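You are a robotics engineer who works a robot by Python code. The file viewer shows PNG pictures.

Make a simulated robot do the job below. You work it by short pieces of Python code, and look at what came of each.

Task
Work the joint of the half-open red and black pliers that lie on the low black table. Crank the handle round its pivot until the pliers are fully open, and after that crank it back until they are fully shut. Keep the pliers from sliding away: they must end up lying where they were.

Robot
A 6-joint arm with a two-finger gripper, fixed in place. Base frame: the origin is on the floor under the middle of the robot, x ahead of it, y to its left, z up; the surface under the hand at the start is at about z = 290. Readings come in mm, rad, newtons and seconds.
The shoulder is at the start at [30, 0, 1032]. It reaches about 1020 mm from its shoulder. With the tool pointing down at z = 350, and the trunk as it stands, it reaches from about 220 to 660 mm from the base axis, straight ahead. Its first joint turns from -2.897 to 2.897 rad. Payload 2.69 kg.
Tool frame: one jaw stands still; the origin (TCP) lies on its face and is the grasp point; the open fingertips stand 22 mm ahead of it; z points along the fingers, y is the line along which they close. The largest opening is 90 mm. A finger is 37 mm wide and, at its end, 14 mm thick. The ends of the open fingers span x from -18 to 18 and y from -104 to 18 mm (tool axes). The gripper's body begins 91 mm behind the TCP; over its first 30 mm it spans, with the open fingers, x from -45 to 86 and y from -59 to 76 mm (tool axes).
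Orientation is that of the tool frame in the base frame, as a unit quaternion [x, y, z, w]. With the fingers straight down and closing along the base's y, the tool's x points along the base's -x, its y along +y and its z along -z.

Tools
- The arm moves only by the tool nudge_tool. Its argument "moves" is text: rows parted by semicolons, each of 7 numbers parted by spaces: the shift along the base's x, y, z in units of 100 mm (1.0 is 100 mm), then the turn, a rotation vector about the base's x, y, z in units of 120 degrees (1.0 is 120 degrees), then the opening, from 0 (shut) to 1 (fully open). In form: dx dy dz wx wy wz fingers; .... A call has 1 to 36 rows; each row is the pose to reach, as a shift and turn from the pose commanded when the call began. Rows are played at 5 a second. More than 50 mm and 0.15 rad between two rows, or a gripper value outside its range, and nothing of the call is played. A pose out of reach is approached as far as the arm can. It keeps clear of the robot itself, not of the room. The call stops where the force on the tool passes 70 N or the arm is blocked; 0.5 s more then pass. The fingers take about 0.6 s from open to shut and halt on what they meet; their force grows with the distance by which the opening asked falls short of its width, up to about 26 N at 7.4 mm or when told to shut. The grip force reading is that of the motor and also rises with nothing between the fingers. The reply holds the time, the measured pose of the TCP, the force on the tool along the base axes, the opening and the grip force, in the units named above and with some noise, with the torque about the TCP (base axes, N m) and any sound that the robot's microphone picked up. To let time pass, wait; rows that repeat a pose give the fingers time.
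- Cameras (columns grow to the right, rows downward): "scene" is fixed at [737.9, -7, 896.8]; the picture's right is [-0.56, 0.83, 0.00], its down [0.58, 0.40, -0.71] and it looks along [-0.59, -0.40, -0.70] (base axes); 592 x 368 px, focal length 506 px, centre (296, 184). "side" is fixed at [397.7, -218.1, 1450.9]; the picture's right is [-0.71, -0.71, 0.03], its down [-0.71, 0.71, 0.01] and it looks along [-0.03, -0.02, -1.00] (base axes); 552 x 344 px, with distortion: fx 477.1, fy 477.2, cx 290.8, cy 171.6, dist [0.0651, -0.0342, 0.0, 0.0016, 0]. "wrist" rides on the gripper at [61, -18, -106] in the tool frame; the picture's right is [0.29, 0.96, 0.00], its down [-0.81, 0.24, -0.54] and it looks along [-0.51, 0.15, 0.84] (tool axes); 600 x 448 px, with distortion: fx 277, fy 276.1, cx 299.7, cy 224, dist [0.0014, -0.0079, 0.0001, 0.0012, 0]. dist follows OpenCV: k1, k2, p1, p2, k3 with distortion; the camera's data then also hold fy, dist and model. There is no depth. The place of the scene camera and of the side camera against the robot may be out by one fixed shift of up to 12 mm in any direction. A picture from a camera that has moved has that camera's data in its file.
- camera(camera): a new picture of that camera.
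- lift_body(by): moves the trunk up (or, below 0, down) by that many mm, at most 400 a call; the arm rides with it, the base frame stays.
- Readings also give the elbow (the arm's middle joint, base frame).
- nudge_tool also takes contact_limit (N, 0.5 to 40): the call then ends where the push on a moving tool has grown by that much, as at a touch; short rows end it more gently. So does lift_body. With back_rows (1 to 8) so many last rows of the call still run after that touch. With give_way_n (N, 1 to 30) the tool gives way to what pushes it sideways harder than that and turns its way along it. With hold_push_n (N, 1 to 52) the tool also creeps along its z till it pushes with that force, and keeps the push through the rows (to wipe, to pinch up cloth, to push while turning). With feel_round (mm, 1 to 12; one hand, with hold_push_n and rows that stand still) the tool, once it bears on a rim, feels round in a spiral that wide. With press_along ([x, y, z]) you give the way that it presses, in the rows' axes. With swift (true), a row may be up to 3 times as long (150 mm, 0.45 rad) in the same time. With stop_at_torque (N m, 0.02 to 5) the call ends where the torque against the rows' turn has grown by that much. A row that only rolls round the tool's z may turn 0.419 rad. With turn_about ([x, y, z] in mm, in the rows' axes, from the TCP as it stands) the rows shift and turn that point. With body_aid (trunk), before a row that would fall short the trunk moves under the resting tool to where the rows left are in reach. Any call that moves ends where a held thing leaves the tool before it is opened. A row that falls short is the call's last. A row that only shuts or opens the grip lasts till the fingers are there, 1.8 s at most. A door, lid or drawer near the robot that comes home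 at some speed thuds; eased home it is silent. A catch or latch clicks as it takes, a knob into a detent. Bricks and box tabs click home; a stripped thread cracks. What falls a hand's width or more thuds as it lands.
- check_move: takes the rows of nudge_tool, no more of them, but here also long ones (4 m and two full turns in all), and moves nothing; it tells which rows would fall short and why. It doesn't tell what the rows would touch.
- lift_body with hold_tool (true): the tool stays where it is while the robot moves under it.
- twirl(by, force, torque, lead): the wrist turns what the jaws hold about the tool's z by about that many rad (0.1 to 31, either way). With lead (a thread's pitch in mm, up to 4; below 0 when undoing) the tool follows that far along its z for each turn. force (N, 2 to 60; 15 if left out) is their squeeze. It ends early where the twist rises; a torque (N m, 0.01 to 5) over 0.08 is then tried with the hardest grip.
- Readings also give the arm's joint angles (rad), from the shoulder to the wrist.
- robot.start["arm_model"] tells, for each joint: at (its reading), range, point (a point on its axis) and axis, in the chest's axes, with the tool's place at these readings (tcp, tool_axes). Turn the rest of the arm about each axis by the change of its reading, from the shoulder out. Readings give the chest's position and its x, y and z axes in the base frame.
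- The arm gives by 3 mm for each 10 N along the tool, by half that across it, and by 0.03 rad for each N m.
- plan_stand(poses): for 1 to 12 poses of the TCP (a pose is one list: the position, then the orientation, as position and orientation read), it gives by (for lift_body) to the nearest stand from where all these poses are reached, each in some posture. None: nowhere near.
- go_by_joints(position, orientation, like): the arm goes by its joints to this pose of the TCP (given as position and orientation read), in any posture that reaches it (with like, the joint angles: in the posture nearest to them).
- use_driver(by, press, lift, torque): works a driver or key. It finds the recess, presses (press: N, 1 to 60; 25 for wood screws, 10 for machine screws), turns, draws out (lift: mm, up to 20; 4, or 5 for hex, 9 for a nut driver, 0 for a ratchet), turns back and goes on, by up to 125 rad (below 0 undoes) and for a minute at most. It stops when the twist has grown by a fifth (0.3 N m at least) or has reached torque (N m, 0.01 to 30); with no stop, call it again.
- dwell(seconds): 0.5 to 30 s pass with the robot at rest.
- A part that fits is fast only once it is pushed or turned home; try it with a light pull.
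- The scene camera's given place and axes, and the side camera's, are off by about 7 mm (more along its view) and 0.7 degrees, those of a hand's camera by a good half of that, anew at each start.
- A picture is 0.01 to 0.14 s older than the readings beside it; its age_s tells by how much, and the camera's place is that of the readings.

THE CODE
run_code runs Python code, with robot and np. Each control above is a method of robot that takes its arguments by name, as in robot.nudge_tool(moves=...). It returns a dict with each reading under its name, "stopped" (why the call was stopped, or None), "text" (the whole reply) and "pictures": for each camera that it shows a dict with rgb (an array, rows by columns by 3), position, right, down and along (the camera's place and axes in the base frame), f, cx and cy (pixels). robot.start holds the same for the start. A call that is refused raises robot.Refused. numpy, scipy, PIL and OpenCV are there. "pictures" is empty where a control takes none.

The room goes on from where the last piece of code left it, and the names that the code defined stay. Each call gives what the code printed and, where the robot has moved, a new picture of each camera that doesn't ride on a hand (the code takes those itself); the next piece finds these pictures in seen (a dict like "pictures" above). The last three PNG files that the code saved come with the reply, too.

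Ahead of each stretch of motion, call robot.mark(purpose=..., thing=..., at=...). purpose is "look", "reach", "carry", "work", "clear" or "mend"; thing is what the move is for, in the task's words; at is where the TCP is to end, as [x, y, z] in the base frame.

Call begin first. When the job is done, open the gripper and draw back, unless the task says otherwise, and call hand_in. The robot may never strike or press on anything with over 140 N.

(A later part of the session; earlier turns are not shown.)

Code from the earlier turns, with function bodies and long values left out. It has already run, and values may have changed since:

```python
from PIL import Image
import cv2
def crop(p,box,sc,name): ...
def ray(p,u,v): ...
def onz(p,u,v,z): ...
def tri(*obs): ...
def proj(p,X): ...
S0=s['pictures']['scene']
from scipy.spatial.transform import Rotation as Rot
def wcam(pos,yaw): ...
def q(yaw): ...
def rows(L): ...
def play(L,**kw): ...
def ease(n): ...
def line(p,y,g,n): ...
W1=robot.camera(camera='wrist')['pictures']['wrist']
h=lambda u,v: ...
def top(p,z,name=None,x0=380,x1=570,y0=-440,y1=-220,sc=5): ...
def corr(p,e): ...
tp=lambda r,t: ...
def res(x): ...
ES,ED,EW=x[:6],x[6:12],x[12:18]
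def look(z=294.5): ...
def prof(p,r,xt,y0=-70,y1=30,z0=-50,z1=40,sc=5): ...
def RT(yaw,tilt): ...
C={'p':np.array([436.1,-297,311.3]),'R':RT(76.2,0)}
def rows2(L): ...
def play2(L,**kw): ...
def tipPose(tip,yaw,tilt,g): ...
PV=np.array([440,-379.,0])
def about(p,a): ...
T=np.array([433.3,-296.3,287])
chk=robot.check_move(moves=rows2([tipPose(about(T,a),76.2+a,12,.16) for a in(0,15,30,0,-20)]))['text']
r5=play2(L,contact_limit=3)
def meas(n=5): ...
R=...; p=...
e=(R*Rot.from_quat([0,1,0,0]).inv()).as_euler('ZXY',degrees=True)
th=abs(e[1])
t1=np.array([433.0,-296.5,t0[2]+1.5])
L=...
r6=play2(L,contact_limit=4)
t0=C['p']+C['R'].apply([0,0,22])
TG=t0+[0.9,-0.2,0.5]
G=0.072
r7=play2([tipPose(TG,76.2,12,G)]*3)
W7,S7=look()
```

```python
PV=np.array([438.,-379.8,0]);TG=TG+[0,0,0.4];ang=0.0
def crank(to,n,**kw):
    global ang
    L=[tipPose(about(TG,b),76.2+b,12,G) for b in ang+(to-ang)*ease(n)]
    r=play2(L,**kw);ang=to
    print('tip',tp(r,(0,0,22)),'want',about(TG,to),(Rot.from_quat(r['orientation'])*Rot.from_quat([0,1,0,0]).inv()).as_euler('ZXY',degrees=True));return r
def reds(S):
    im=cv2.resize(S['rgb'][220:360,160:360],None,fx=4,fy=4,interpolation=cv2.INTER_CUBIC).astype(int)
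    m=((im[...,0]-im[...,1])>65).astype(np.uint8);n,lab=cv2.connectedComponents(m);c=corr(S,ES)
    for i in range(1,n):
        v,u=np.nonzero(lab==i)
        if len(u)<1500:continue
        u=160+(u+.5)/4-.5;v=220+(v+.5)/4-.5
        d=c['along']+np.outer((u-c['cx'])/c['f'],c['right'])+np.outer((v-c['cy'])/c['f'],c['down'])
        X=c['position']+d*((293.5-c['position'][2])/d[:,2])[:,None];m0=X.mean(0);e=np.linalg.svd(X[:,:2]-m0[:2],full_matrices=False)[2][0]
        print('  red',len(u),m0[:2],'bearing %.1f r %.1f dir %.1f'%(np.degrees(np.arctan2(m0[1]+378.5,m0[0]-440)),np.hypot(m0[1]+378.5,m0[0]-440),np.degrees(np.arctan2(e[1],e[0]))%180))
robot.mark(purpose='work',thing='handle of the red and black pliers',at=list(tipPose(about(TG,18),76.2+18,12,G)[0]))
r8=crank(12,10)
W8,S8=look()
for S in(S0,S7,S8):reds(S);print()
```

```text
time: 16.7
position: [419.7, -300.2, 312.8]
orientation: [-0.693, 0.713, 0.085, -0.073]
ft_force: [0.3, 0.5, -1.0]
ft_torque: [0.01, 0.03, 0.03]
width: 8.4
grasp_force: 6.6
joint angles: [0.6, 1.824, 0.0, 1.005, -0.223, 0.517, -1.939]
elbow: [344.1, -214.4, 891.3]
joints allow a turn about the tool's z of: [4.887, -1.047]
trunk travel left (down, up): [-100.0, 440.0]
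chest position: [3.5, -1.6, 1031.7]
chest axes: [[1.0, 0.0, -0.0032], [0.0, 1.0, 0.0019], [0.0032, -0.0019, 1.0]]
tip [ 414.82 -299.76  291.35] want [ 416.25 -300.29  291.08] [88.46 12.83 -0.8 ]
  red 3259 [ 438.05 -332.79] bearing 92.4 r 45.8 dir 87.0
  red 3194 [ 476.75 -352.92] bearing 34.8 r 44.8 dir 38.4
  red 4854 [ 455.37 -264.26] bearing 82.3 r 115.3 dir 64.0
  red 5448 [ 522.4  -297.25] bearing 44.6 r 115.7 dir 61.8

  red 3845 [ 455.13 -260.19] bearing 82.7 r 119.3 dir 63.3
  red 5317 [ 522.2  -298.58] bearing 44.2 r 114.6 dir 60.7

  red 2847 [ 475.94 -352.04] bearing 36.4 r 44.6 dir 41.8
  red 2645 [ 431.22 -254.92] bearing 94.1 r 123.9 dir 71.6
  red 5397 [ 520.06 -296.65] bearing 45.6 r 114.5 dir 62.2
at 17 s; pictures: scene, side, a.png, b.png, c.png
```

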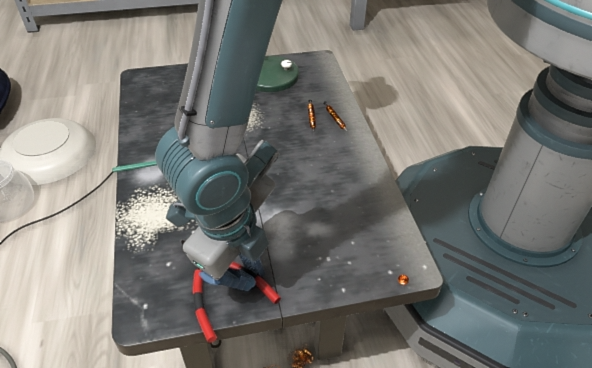

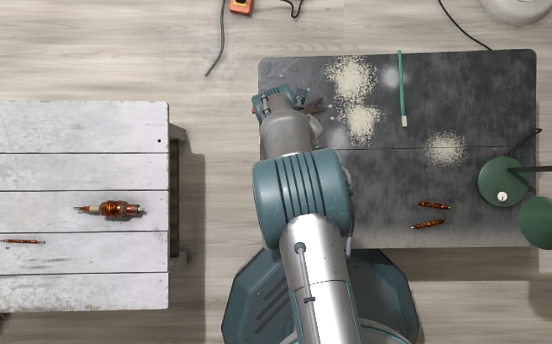

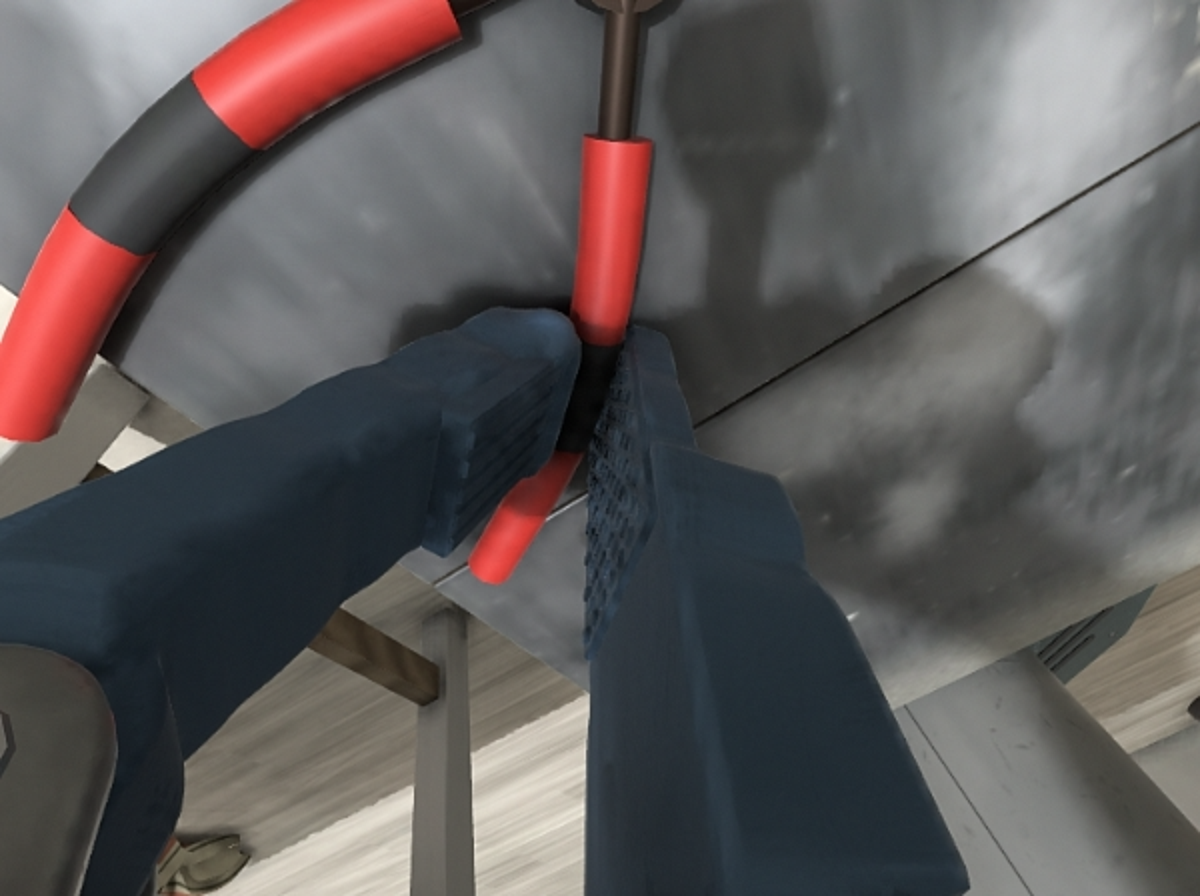

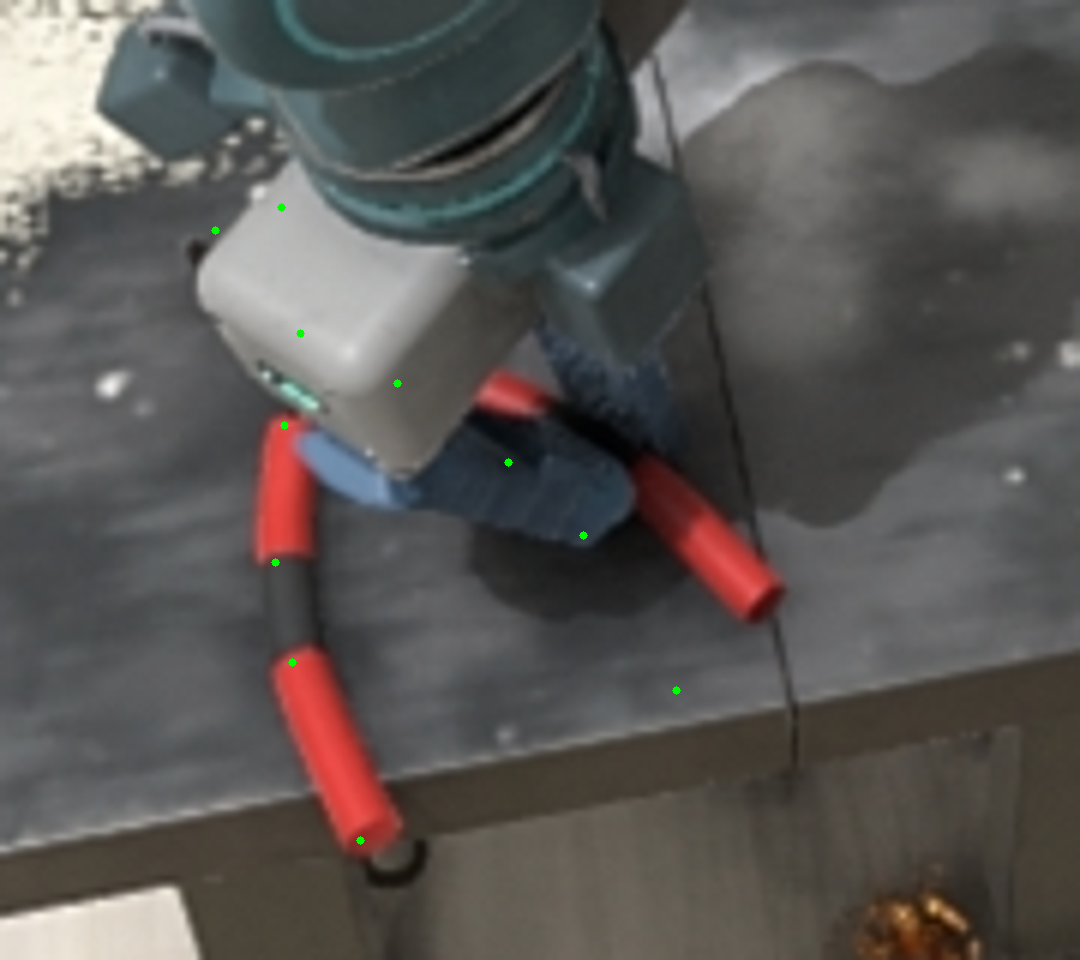

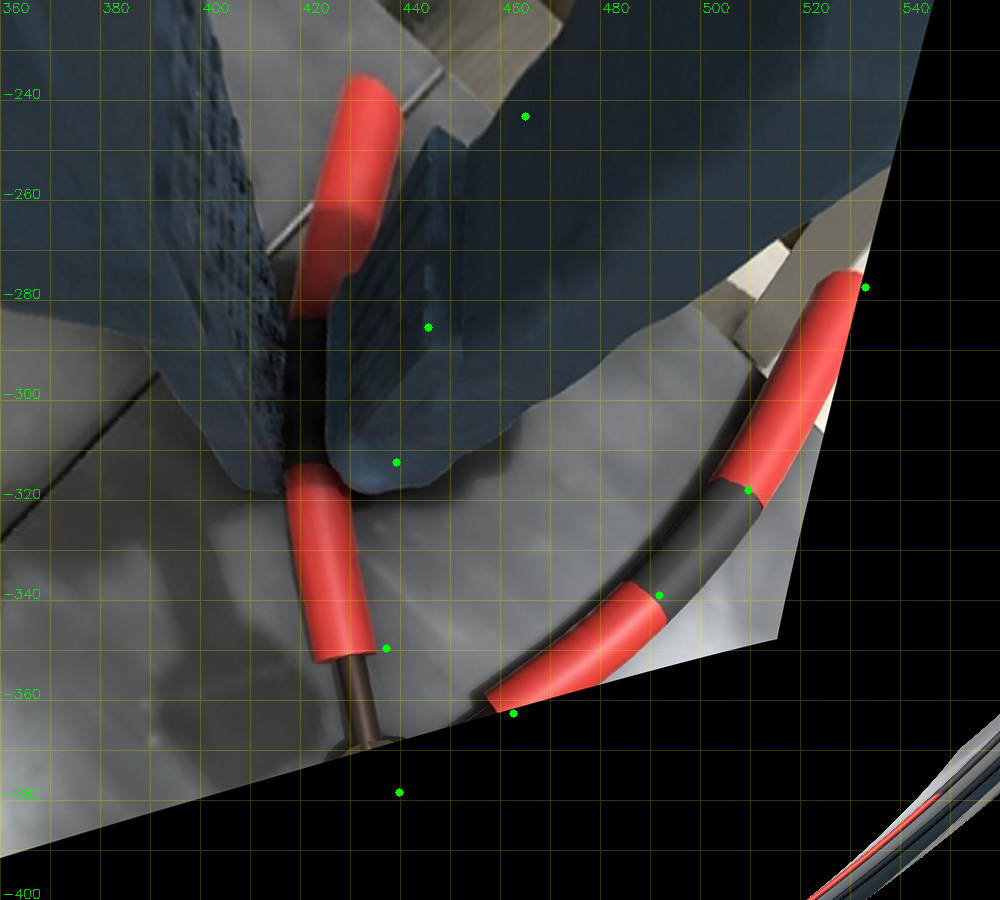

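```python
cW=corr(W7,EW)
def rel(W):
    # bearing of the lower handle in the frame of the held handle (camera pose of W7)
    out=[]
    for rad in(45,55,62,98,104):
        a=np.arange(-10,76,.1);P=np.stack([436.3+rad*np.cos(np.radians(a)),-380+rad*np.sin(np.radians(a)),np.full(a.size,294.5)],1)
        uv=proj(cW,P).astype(np.float32);px=cv2.remap(W['rgb'],uv[:,:1],uv[:,1:],cv2.INTER_LINEAR)[:,0].astype(int)
        m=(px[:,0]-px[:,1])>45
        out.append(a[m].max() if m.any() else np.nan)
    return np.array(out)
r9=crank(18,6)
W9,S9=look()
for W in(W7,W8,W9):print(rel(W),rel(W7)-rel(W))
reds(S9)
```

```text
time: 18.3
position: [413.1, -302.0, 313.0]
orientation: [0.73, -0.674, -0.08, 0.079]
ft_force: [-0.3, 0.3, 0.2]
ft_torque: [0.02, 0.05, -0.01]
width: 8.2
grasp_force: 6.2
joint angles: [0.602, 1.815, 0.0, 1.044, -0.295, 0.48, -1.977]
elbow: [349.6, -216.1, 892.6]
joints allow a turn about the tool's z of: [4.887, -1.047]
trunk travel left (down, up): [-100.0, 440.0]
chest position: [3.4, -1.6, 1031.7]
chest axes: [[1.0, 0.0, -0.0032], [0.0, 1.0, 0.0019], [0.0032, -0.0019, 1.0]]
tip [ 408.19 -302.17  291.56] want [ 408.06 -303.    291.08] [94.64 12.9  -0.61]
[40.8 40.2 40.4 43.5 44.4] [0. 0. 0. 0. 0.]
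[30.4 29.6 30.  33.1 33.9] [10.4 10.6 10.4 10.4 10.5]
[26.3 25.6 25.7 28.9 29.7] [14.5 14.6 14.7 14.6 14.7]
  red 3166 [ 473.93 -351.65] bearing 38.4 r 43.3 dir 40.1
  red 2271 [ 418.4  -255.45] bearing 100.0 r 124.9 dir 78.0
  red 5448 [ 517.65 -294.39] bearing 47.3 r 114.5 dir 63.6
at 18 s; pictures: scene, side, a.png, b.png, c.png
```

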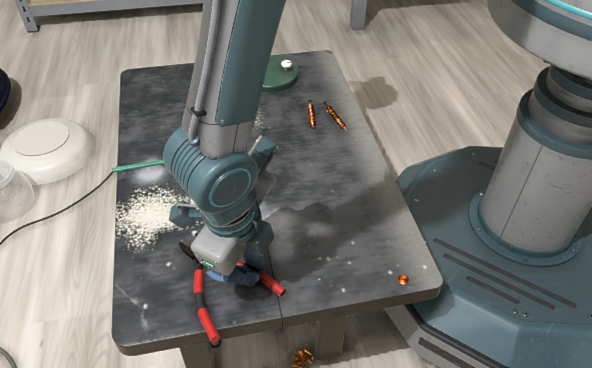

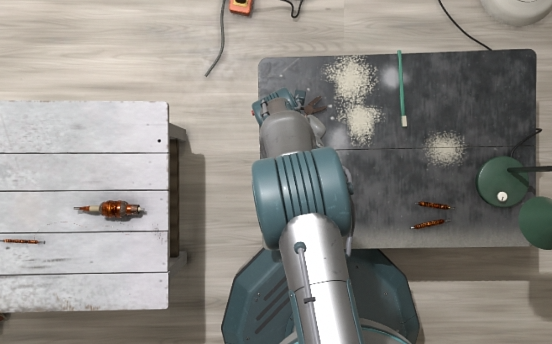

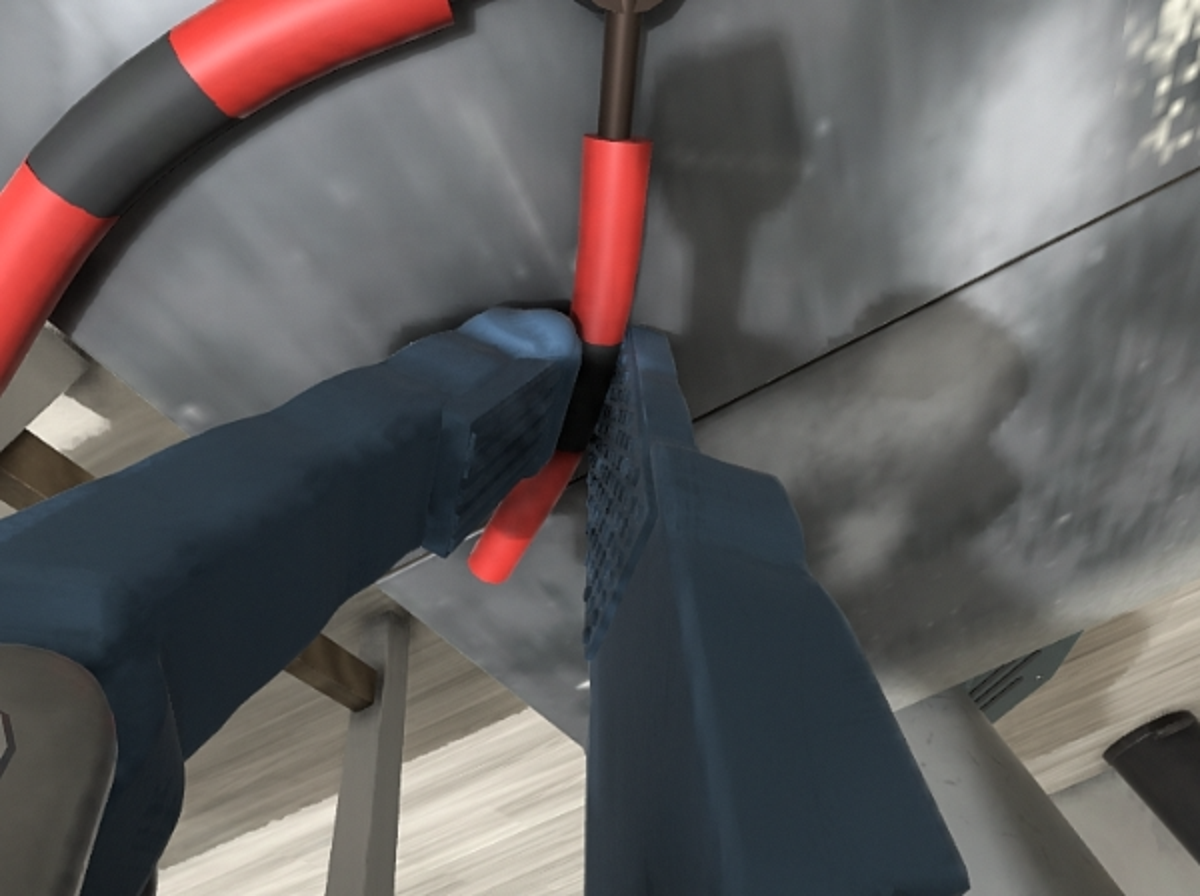

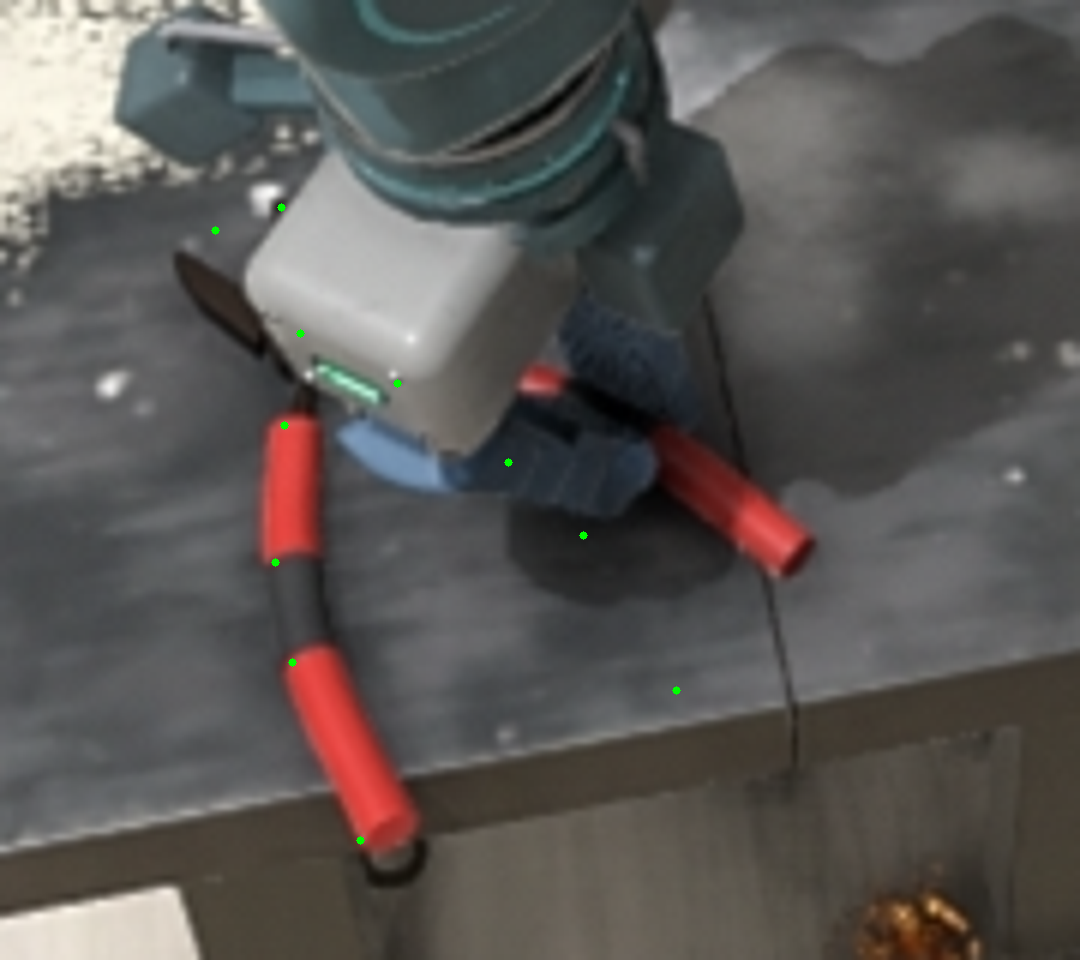

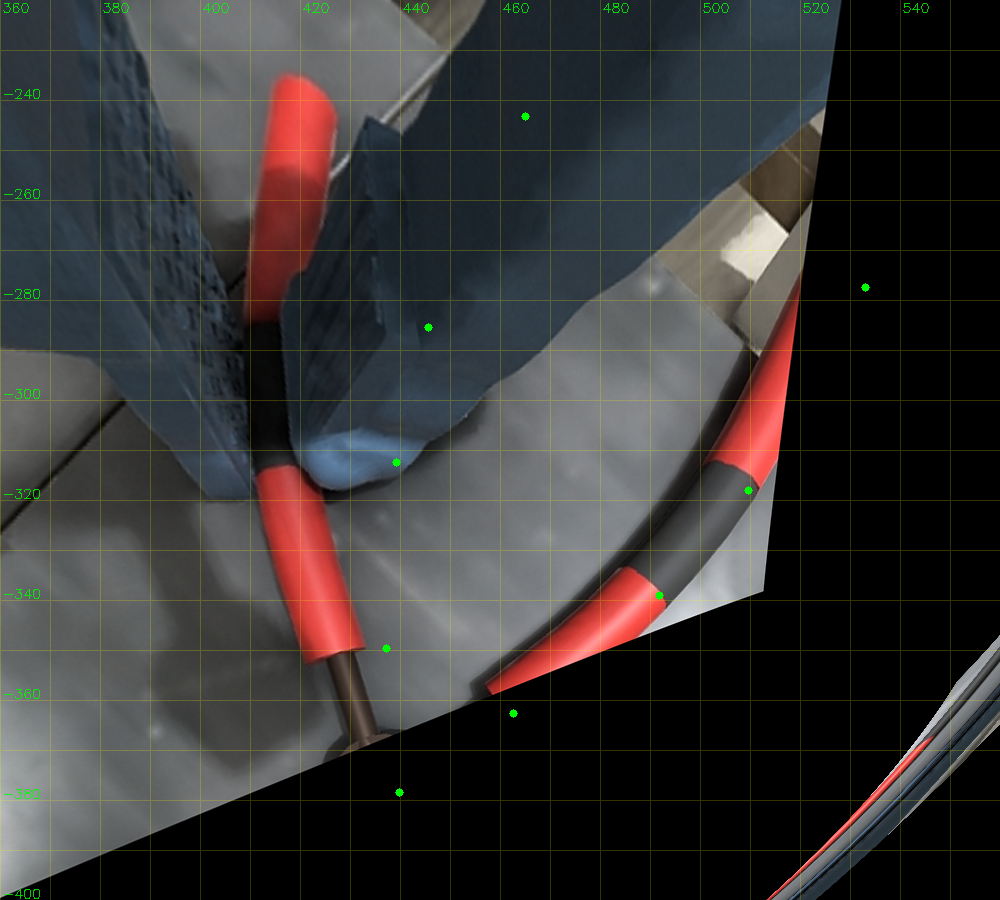

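```python
TG=TG-[0,0,0.3]
robot.mark(purpose='work',thing='handle of the red and black pliers',at=list(tipPose(about(TG,23),76.2+23,12,G)[0]))
r10=crank(23,7)
W10,S10=look()
for W in(W9,W10):print(rel(W),rel(W7)-rel(W))
reds(S10)
```

```text
time: 19.8
position: [407.5, -305.0, 311.6]
orientation: [0.757, -0.643, -0.075, 0.084]
ft_force: [1.0, 2.3, 3.2]
ft_torque: [0.01, -0.03, -0.02]
width: 8.2
grasp_force: 5.1
joint angles: [0.606, 1.806, 0.0, 1.075, -0.349, 0.447, -2.009]
elbow: [347.7, -220.3, 898.4]
joints allow a turn about the tool's z of: [4.887, -0.873]
trunk travel left (down, up): [-100.0, 440.0]
chest position: [3.4, -1.5, 1031.7]
chest axes: [[1.0, 0.0, -0.0031], [0.0, 1.0, 0.0018], [0.0031, -0.0018, 1.0]]
tip [ 402.62 -305.68  290.16] want [ 401.48 -305.9   290.78] [99.35 12.93 -0.33]
[26.3 25.6 25.7 28.9 29.7] [14.5 14.6 14.7 14.6 14.7]
[26.4 25.7 25.8 28.9 29.7] [14.4 14.5 14.6 14.6 14.7]
  red 3140 [ 472.36 -348.83] bearing 42.5 r 43.9 dir 45.0
  red 2219 [ 409.03 -257.95] bearing 104.4 r 124.5 dir 83.9
  red 5440 [ 511.3  -287.99] bearing 51.8 r 115.2 dir 68.5
at 20 s; pictures: scene, side, a.png, b.png, c.png
```

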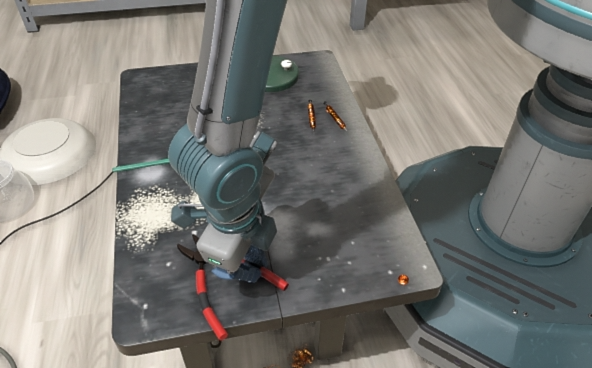

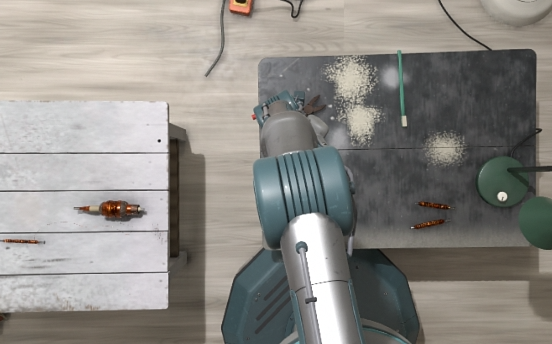

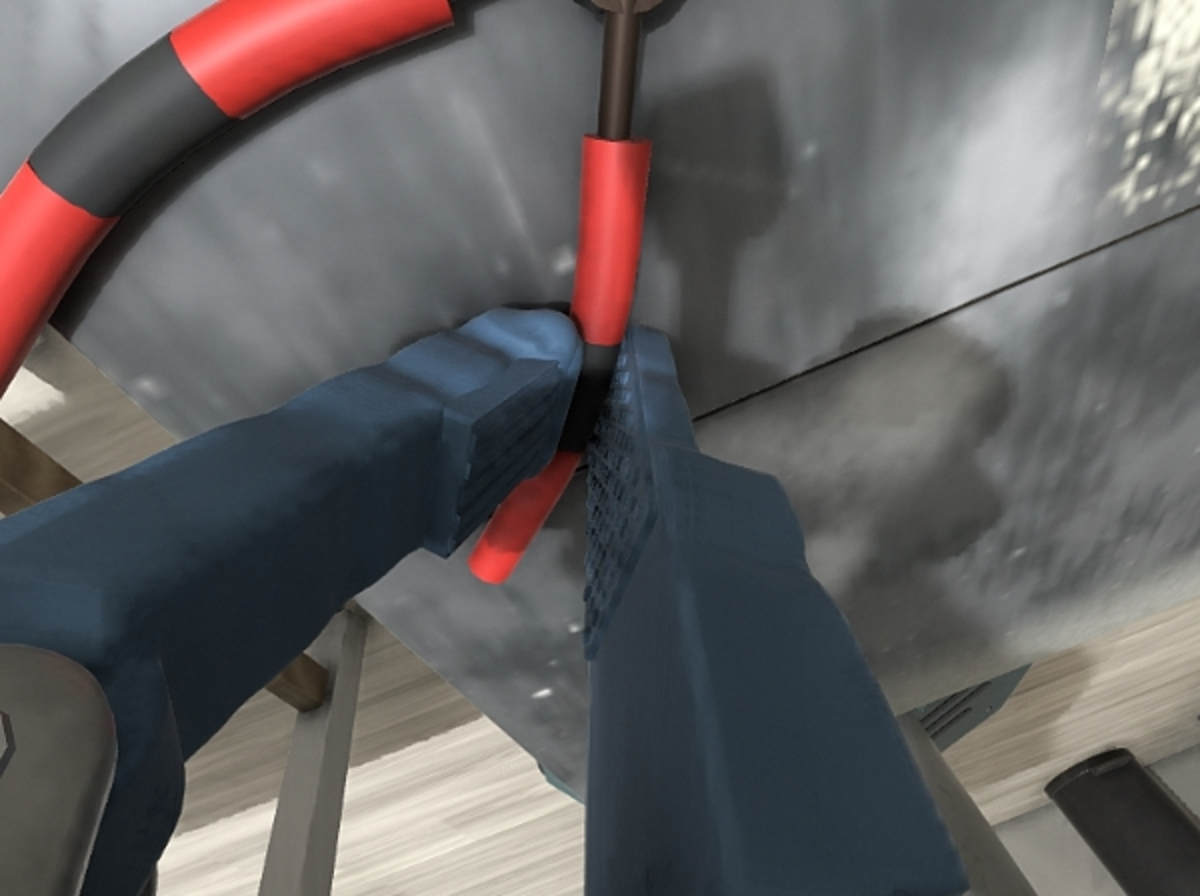

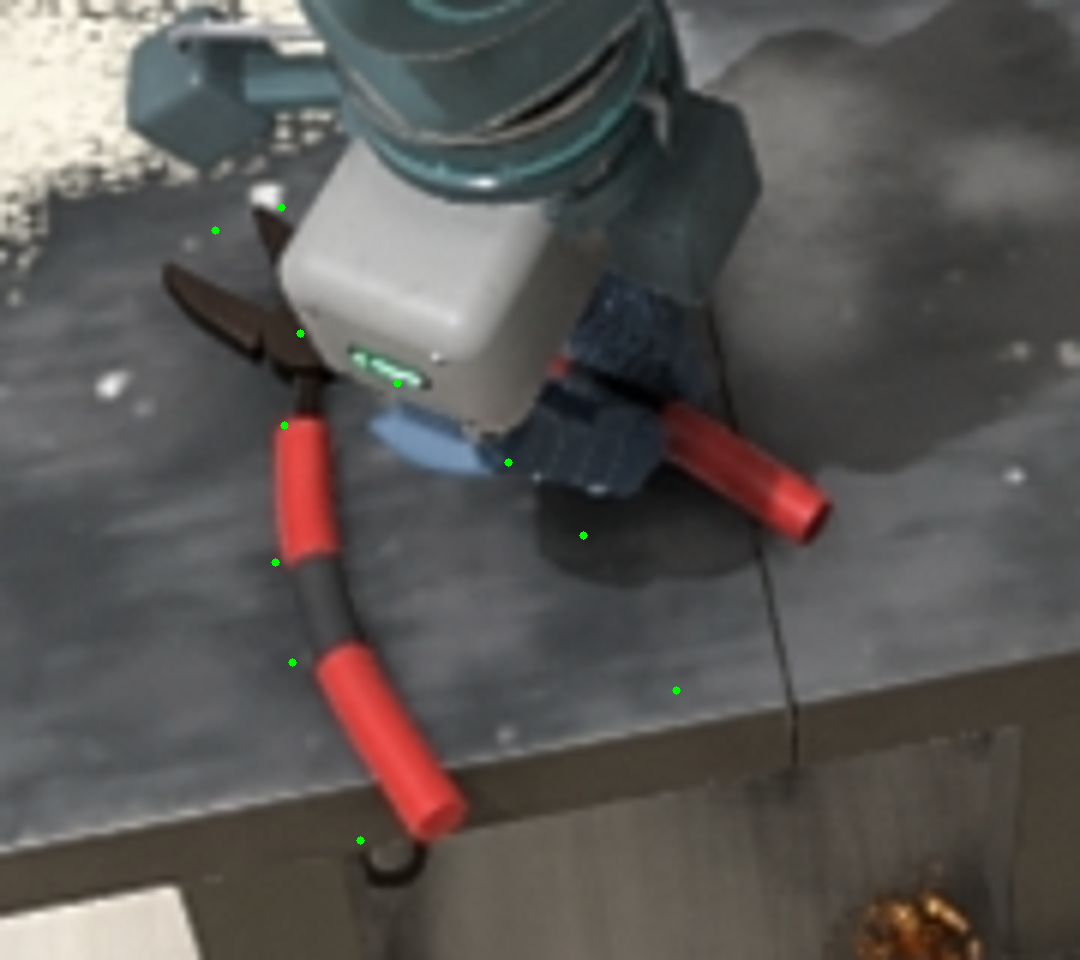

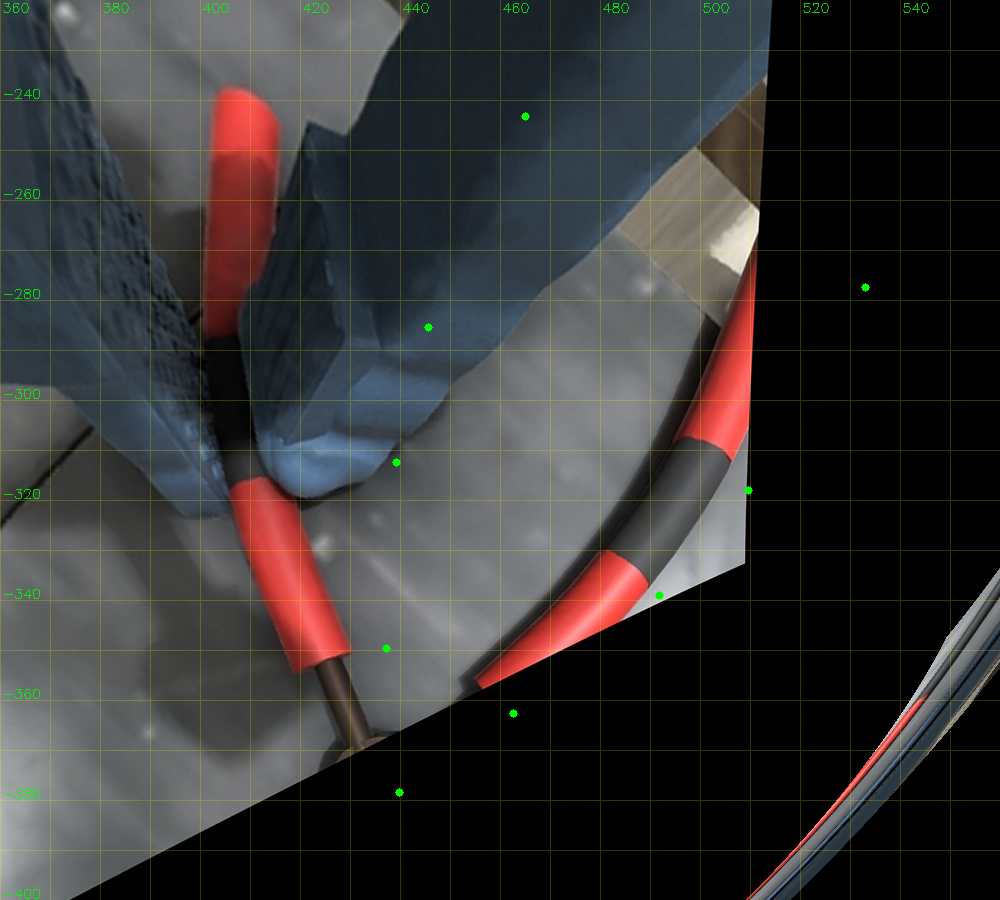

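```python
TG=TG+[0,0,0.45]
to=-17.3
robot.mark(purpose='work',thing='handle of the red and black pliers',at=list(tipPose(about(TG,to),76.2+to,12,G)[0]))
L=[tipPose(about(TG,ang+(to-ang)*a)+np.array([0.8,0,0])*a,76.2+ang+(to-ang)*a,12,G) for a in ease(26)]
r11=play2(L);ang=to;TG=TG+[0.8,0,0];PV=PV+[0.8,0,0]
print(tp(r11,(0,0,22)),about(TG,to))
W11,S11=look()
for W in(W10,W11):print(rel(W),rel(W7)-rel(W))
reds(S11)
crop(robot.camera(camera='side')['pictures']['side'],(235,75,355,165),8,'d.png')
```

```text
time: 25.3
position: [463.1, -300.3, 313.3]
orientation: [-0.489, 0.865, 0.098, -0.052]
ft_force: [-1.4, 1.5, 2.3]
ft_torque: [0.01, 0.03, 0.04]
width: 6.0
grasp_force: 0.6
joint angles: [0.604, 1.902, 0.0, 0.763, -0.012, 0.696, -1.623]
elbow: [333.0, -212.3, 862.2]
joints allow a turn about the tool's z of: [4.538, -1.396]
trunk travel left (down, up): [-100.0, 440.0]
chest position: [3.3, -1.4, 1031.7]
chest axes: [[1.0, 0.0, -0.003], [0.0, 1.0, 0.0018], [0.003, -0.0018, 1.0]]
[ 459.01 -297.69  291.84] [ 458.74 -299.82  291.23]
[26.4 25.7 25.8 28.9 29.7] [14.4 14.5 14.6 14.6 14.7]
[56.5 54.7 54.8  nan  nan] [-15.7 -14.5 -14.4   nan   nan]
  red 4736 [ 489.61 -270.57] bearing 65.3 r 118.8 dir 47.2
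  red 5214 [ 524.15 -297.53] bearing 43.9 r 116.8 dir 61.0
at 25 s; pictures: scene, side, b.png, c.png, d.png
```

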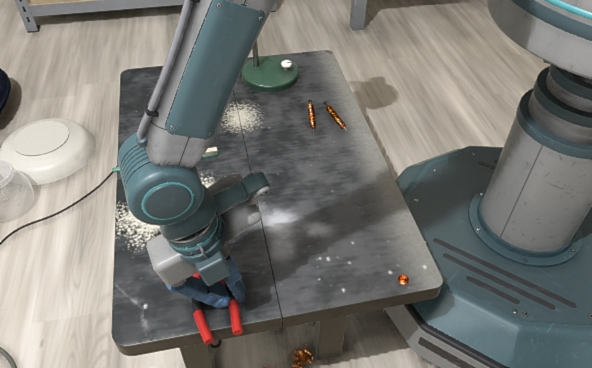

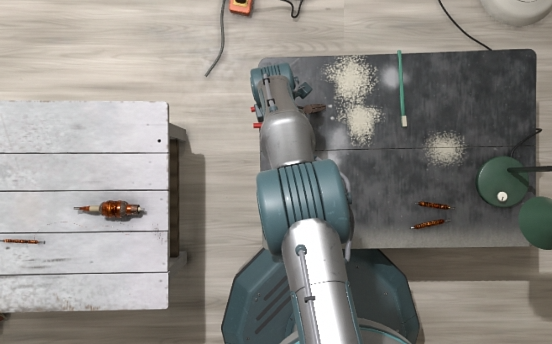

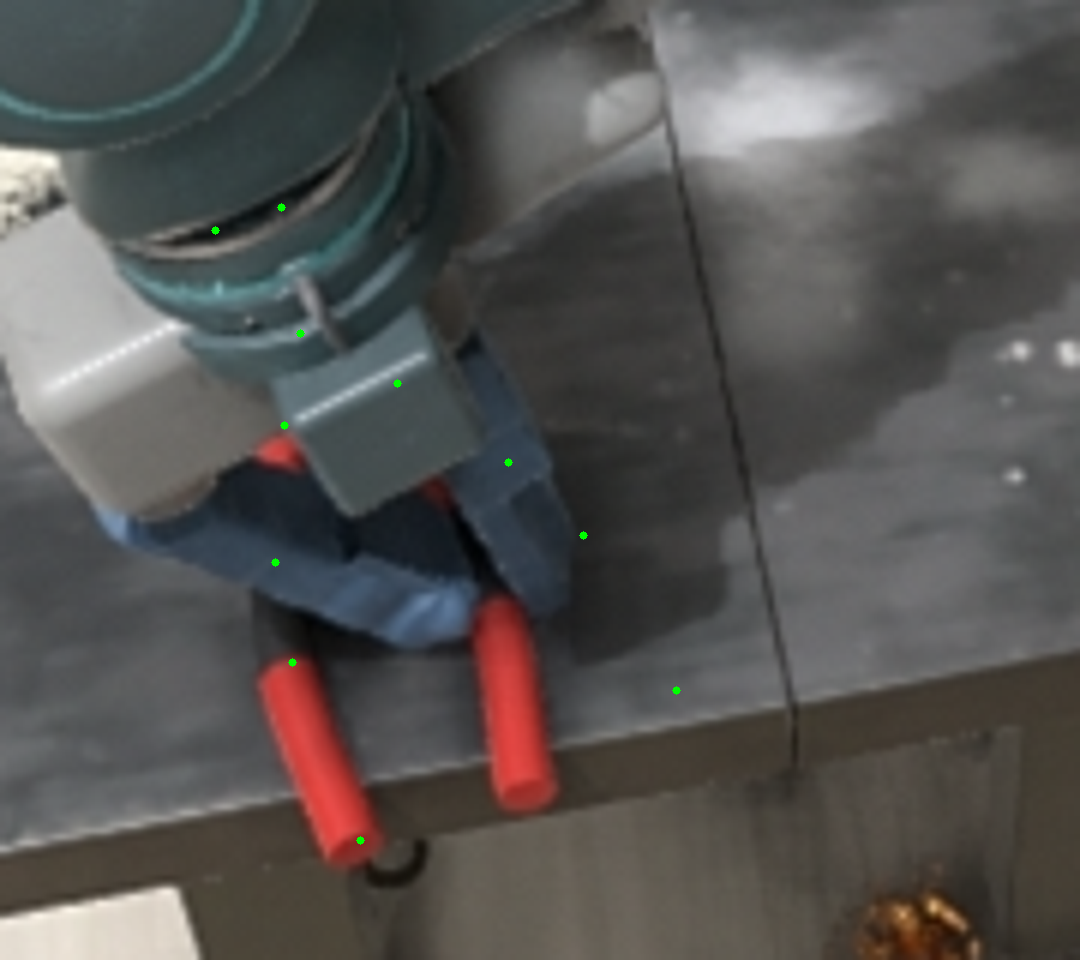

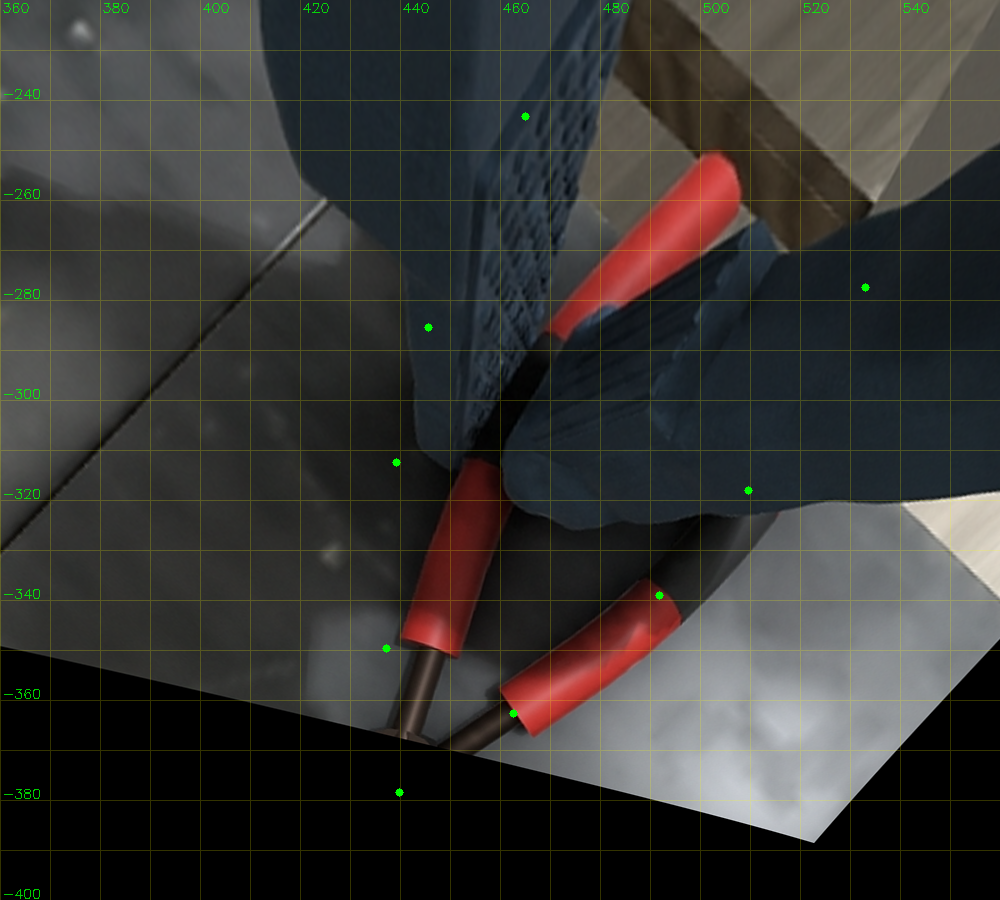

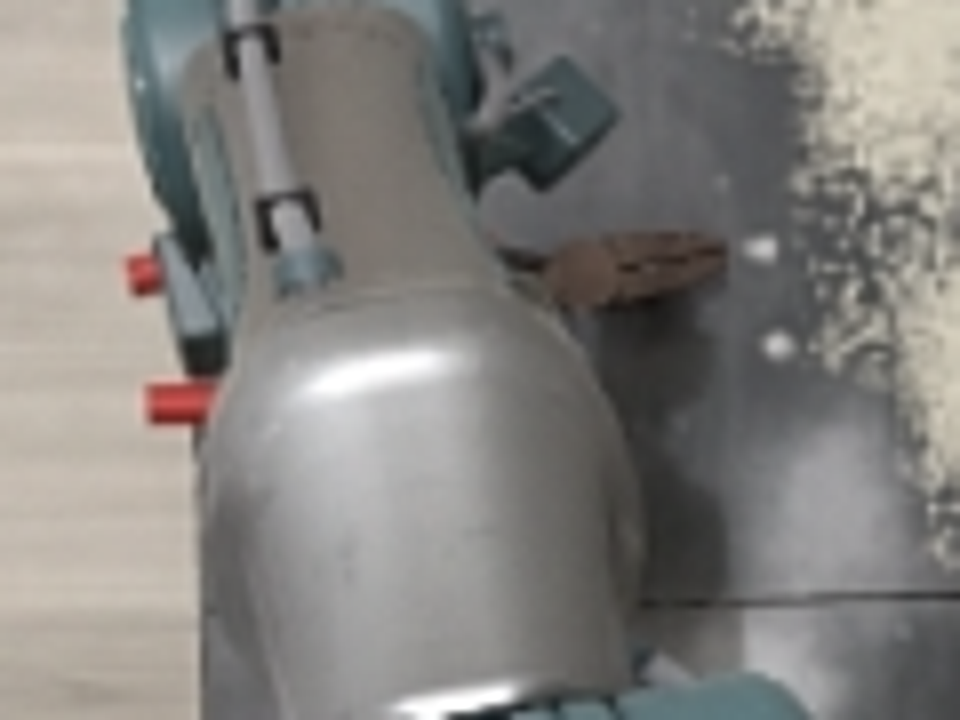

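```python
cS=corr(S0,ES);sc=lambda u,v:onz(cS,150+u/6-.5,200+v/6-.5,293.5)
d0=np.linalg.norm(sc(360,840)-sc(676,690));d1=np.linalg.norm(sc(355,848)-sc(527,794));rr=np.linalg.norm(sc(676,690)[:2]-[440,-378.5])
print(d0,d1,rr,np.degrees(2*np.arcsin(d0/2/rr)-2*np.arcsin(d1/2/rr)))
# polar view of the jaws in W1
c=corr(W1,EW);pv=onz(c,*h(554.5,182),295.5)
a=np.radians(np.arange(215,270,.05));rad=np.arange(8,48,.05);A,Rr=np.meshgrid(a,rad)
uv=proj(c,np.stack([pv[0]+Rr.ravel()*np.cos(A.ravel()),pv[1]+Rr.ravel()*np.sin(A.ravel()),np.full(A.size,295.5)],1)).astype(np.float32)
im=cv2.remap(W1['rgb'],uv[:,0].reshape(A.shape),uv[:,1].reshape(A.shape),cv2.INTER_CUBIC)
gap=[]
for rr_ in range(15,41,3):
    row=im[int((rr_-9)/.05):int((rr_-7)/.05)].astype(float).mean(0);b=row[:,0]-row[:,2];m=b>0.5*np.percentile(b,90)
    k=int((243-215)/.05);i=k
    while not m[i]:i-=1
    j=k
    while not m[j]:j+=1
    gap.append((rr_,np.radians((j-i)*.05)*rr_))
gap=np.array(gap);pf=np.polyfit(gap[:,0],gap[:,1],1);print(gap.T,np.degrees(pf[0]),pf[1])
Image.fromarray(im).save('a.png')
Ds=np.mean([robot.camera(camera='side')['pictures']['side']['rgb'] for i in range(4)],0).astype(np.uint8)
crop({'rgb':Ds},(295,95,335,122),24,'b.png');crop(W11,(0,0,600,448),2,'c.png')
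```

```text
76.08520757401581 38.29508547573055 136.99139778017778 16.176753182398983
[[15.   18.   21.   24.   27.   30.   33.   36.   39.  ]
 [ 5.38  6.33  7.31  8.23  9.12  9.84 10.63 11.69 12.29]] 16.531666666666666 1.1890637305628757
at 25 s; pictures: a.png, b.png, c.png
```

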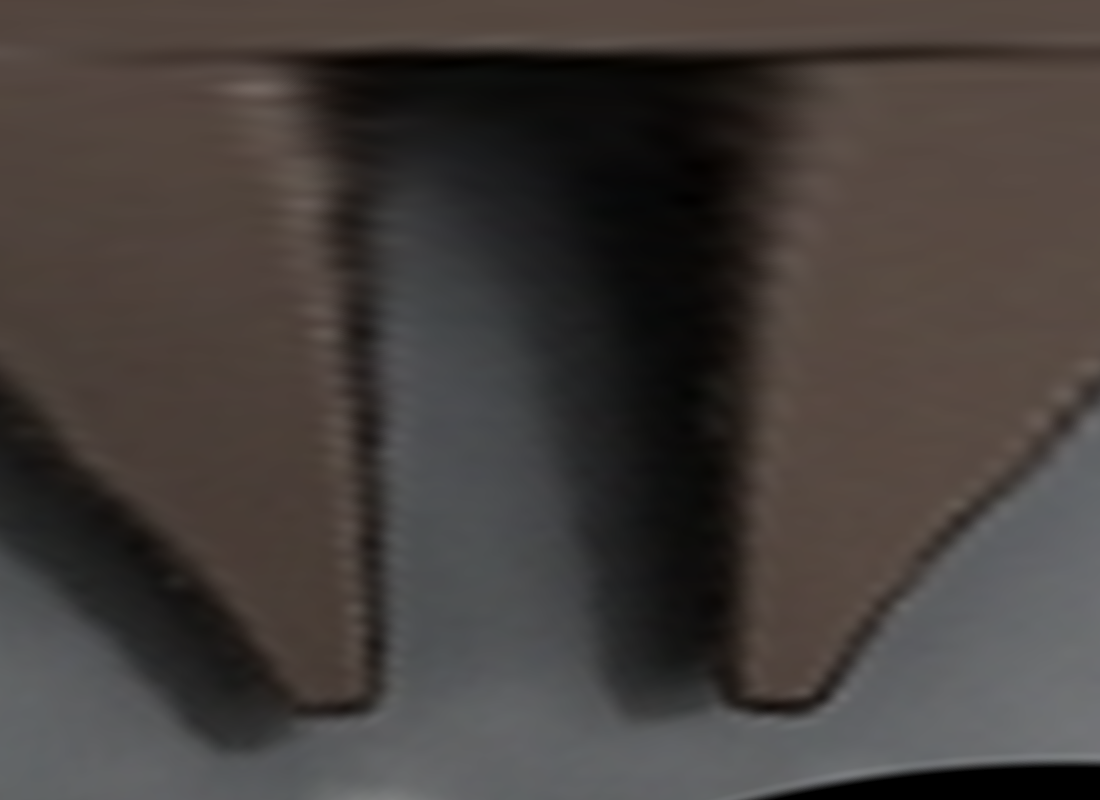

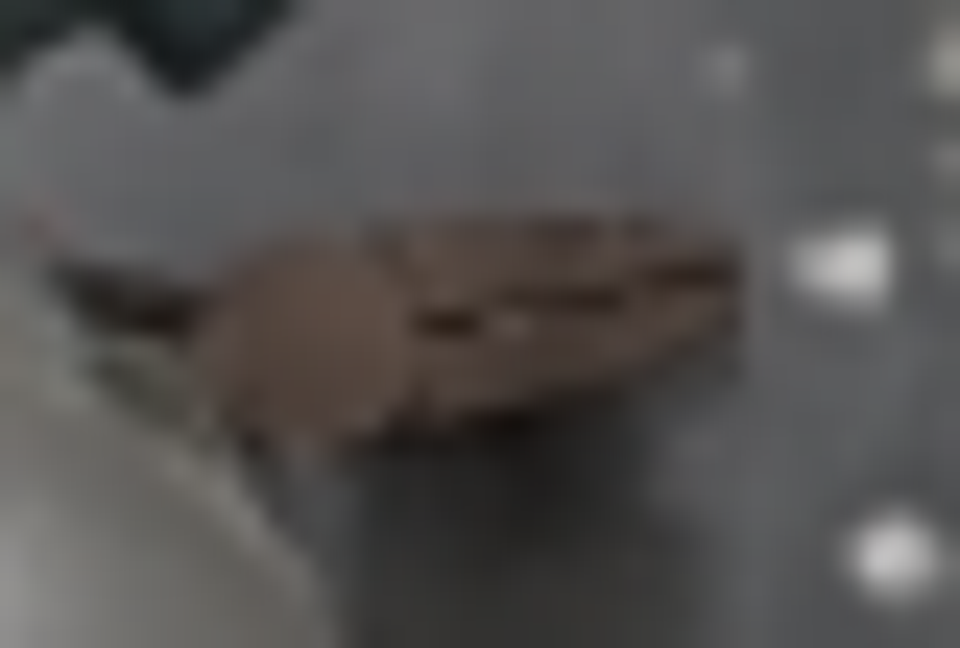

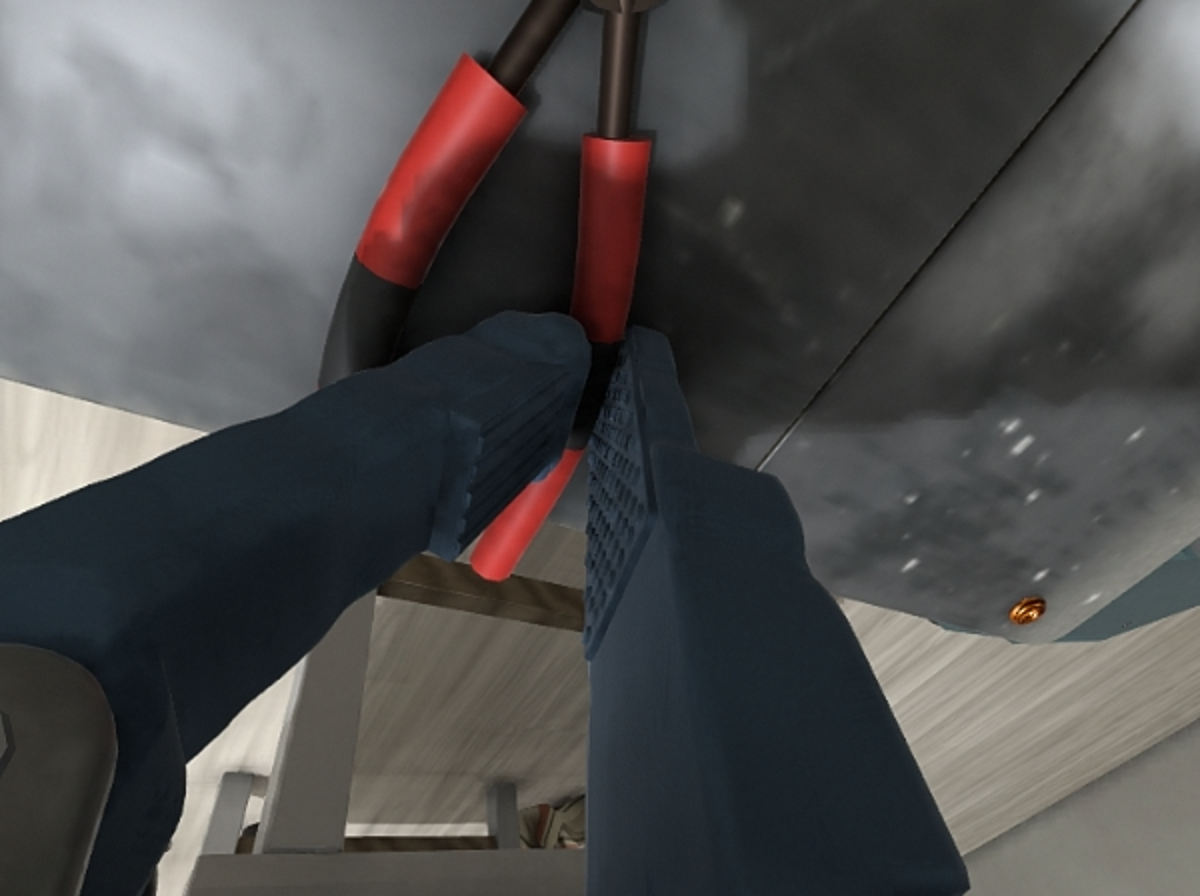

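```python
t0=about(TG,ang);y0=76.2+ang;t1=np.array([425,-335,410.])
robot.mark(purpose='clear',thing='red and black pliers',at=[425,-335,432])
L=[tipPose(t0+[0,0,0.8],y0,12,.12),tipPose(t0+[-.4,.2,4],y0,12,.12),tipPose(t0+[-1,.5,11],y0,12,.12),tipPose(t0+[-2,.5,22],y0,12,.12)]
b=t0+[-2,.5,22]
for a in[.16,.35,.55,.73,.87,.96,1]:
    L.append(tipPose(b+(t1-b)*np.array([a**1.4,a**1.4,a]),y0,12*(1-a),.12+.88*a))
r12=play2(L)
W12,S12=look();reds(S12)
crop(W12,(130,0,370,280),4,'a.png')
D12=robot.camera(camera='side')['pictures']['side']
Image.fromarray(np.hstack([top(corr(W1,EW),294.5,sc=4),top(corr(W12,EW),294.5,sc=4)])).save('c.png')
```

```text
time: 28.1
position: [424.3, -334.6, 432.1]
orientation: [-0.493, 0.87, 0.01, -0.002]
ft_force: [-1.1, -0.2, -0.1]
ft_torque: [-0.02, -0.04, 0.03]
width: 90.0
grasp_force: 0.1
joint angles: [0.705, 1.473, 0.0, 1.473, 0.019, 0.213, -1.754]
elbow: [340.9, -262.2, 1030.8]
joints allow a turn about the tool's z of: [4.712, -1.222]
trunk travel left (down, up): [-100.0, 440.0]
chest position: [3.2, -1.9, 1031.7]
chest axes: [[1.0, 0.0, -0.0029], [0.0, 1.0, 0.0022], [0.0029, -0.0022, 1.0]]
  red 3190 [ 451.18 -333.67] bearing 76.0 r 46.2 dir 70.4
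  red 3132 [ 477.11 -352.65] bearing 34.9 r 45.2 dir 37.4
  red 5187 [ 488.75 -272.07] bearing 65.4 r 117.1 dir 47.6
  red 5458 [ 524.09 -297.96] bearing 43.8 r 116.4 dir 60.6
at 28 s; pictures: scene, side, b.png, a.png, c.png
```

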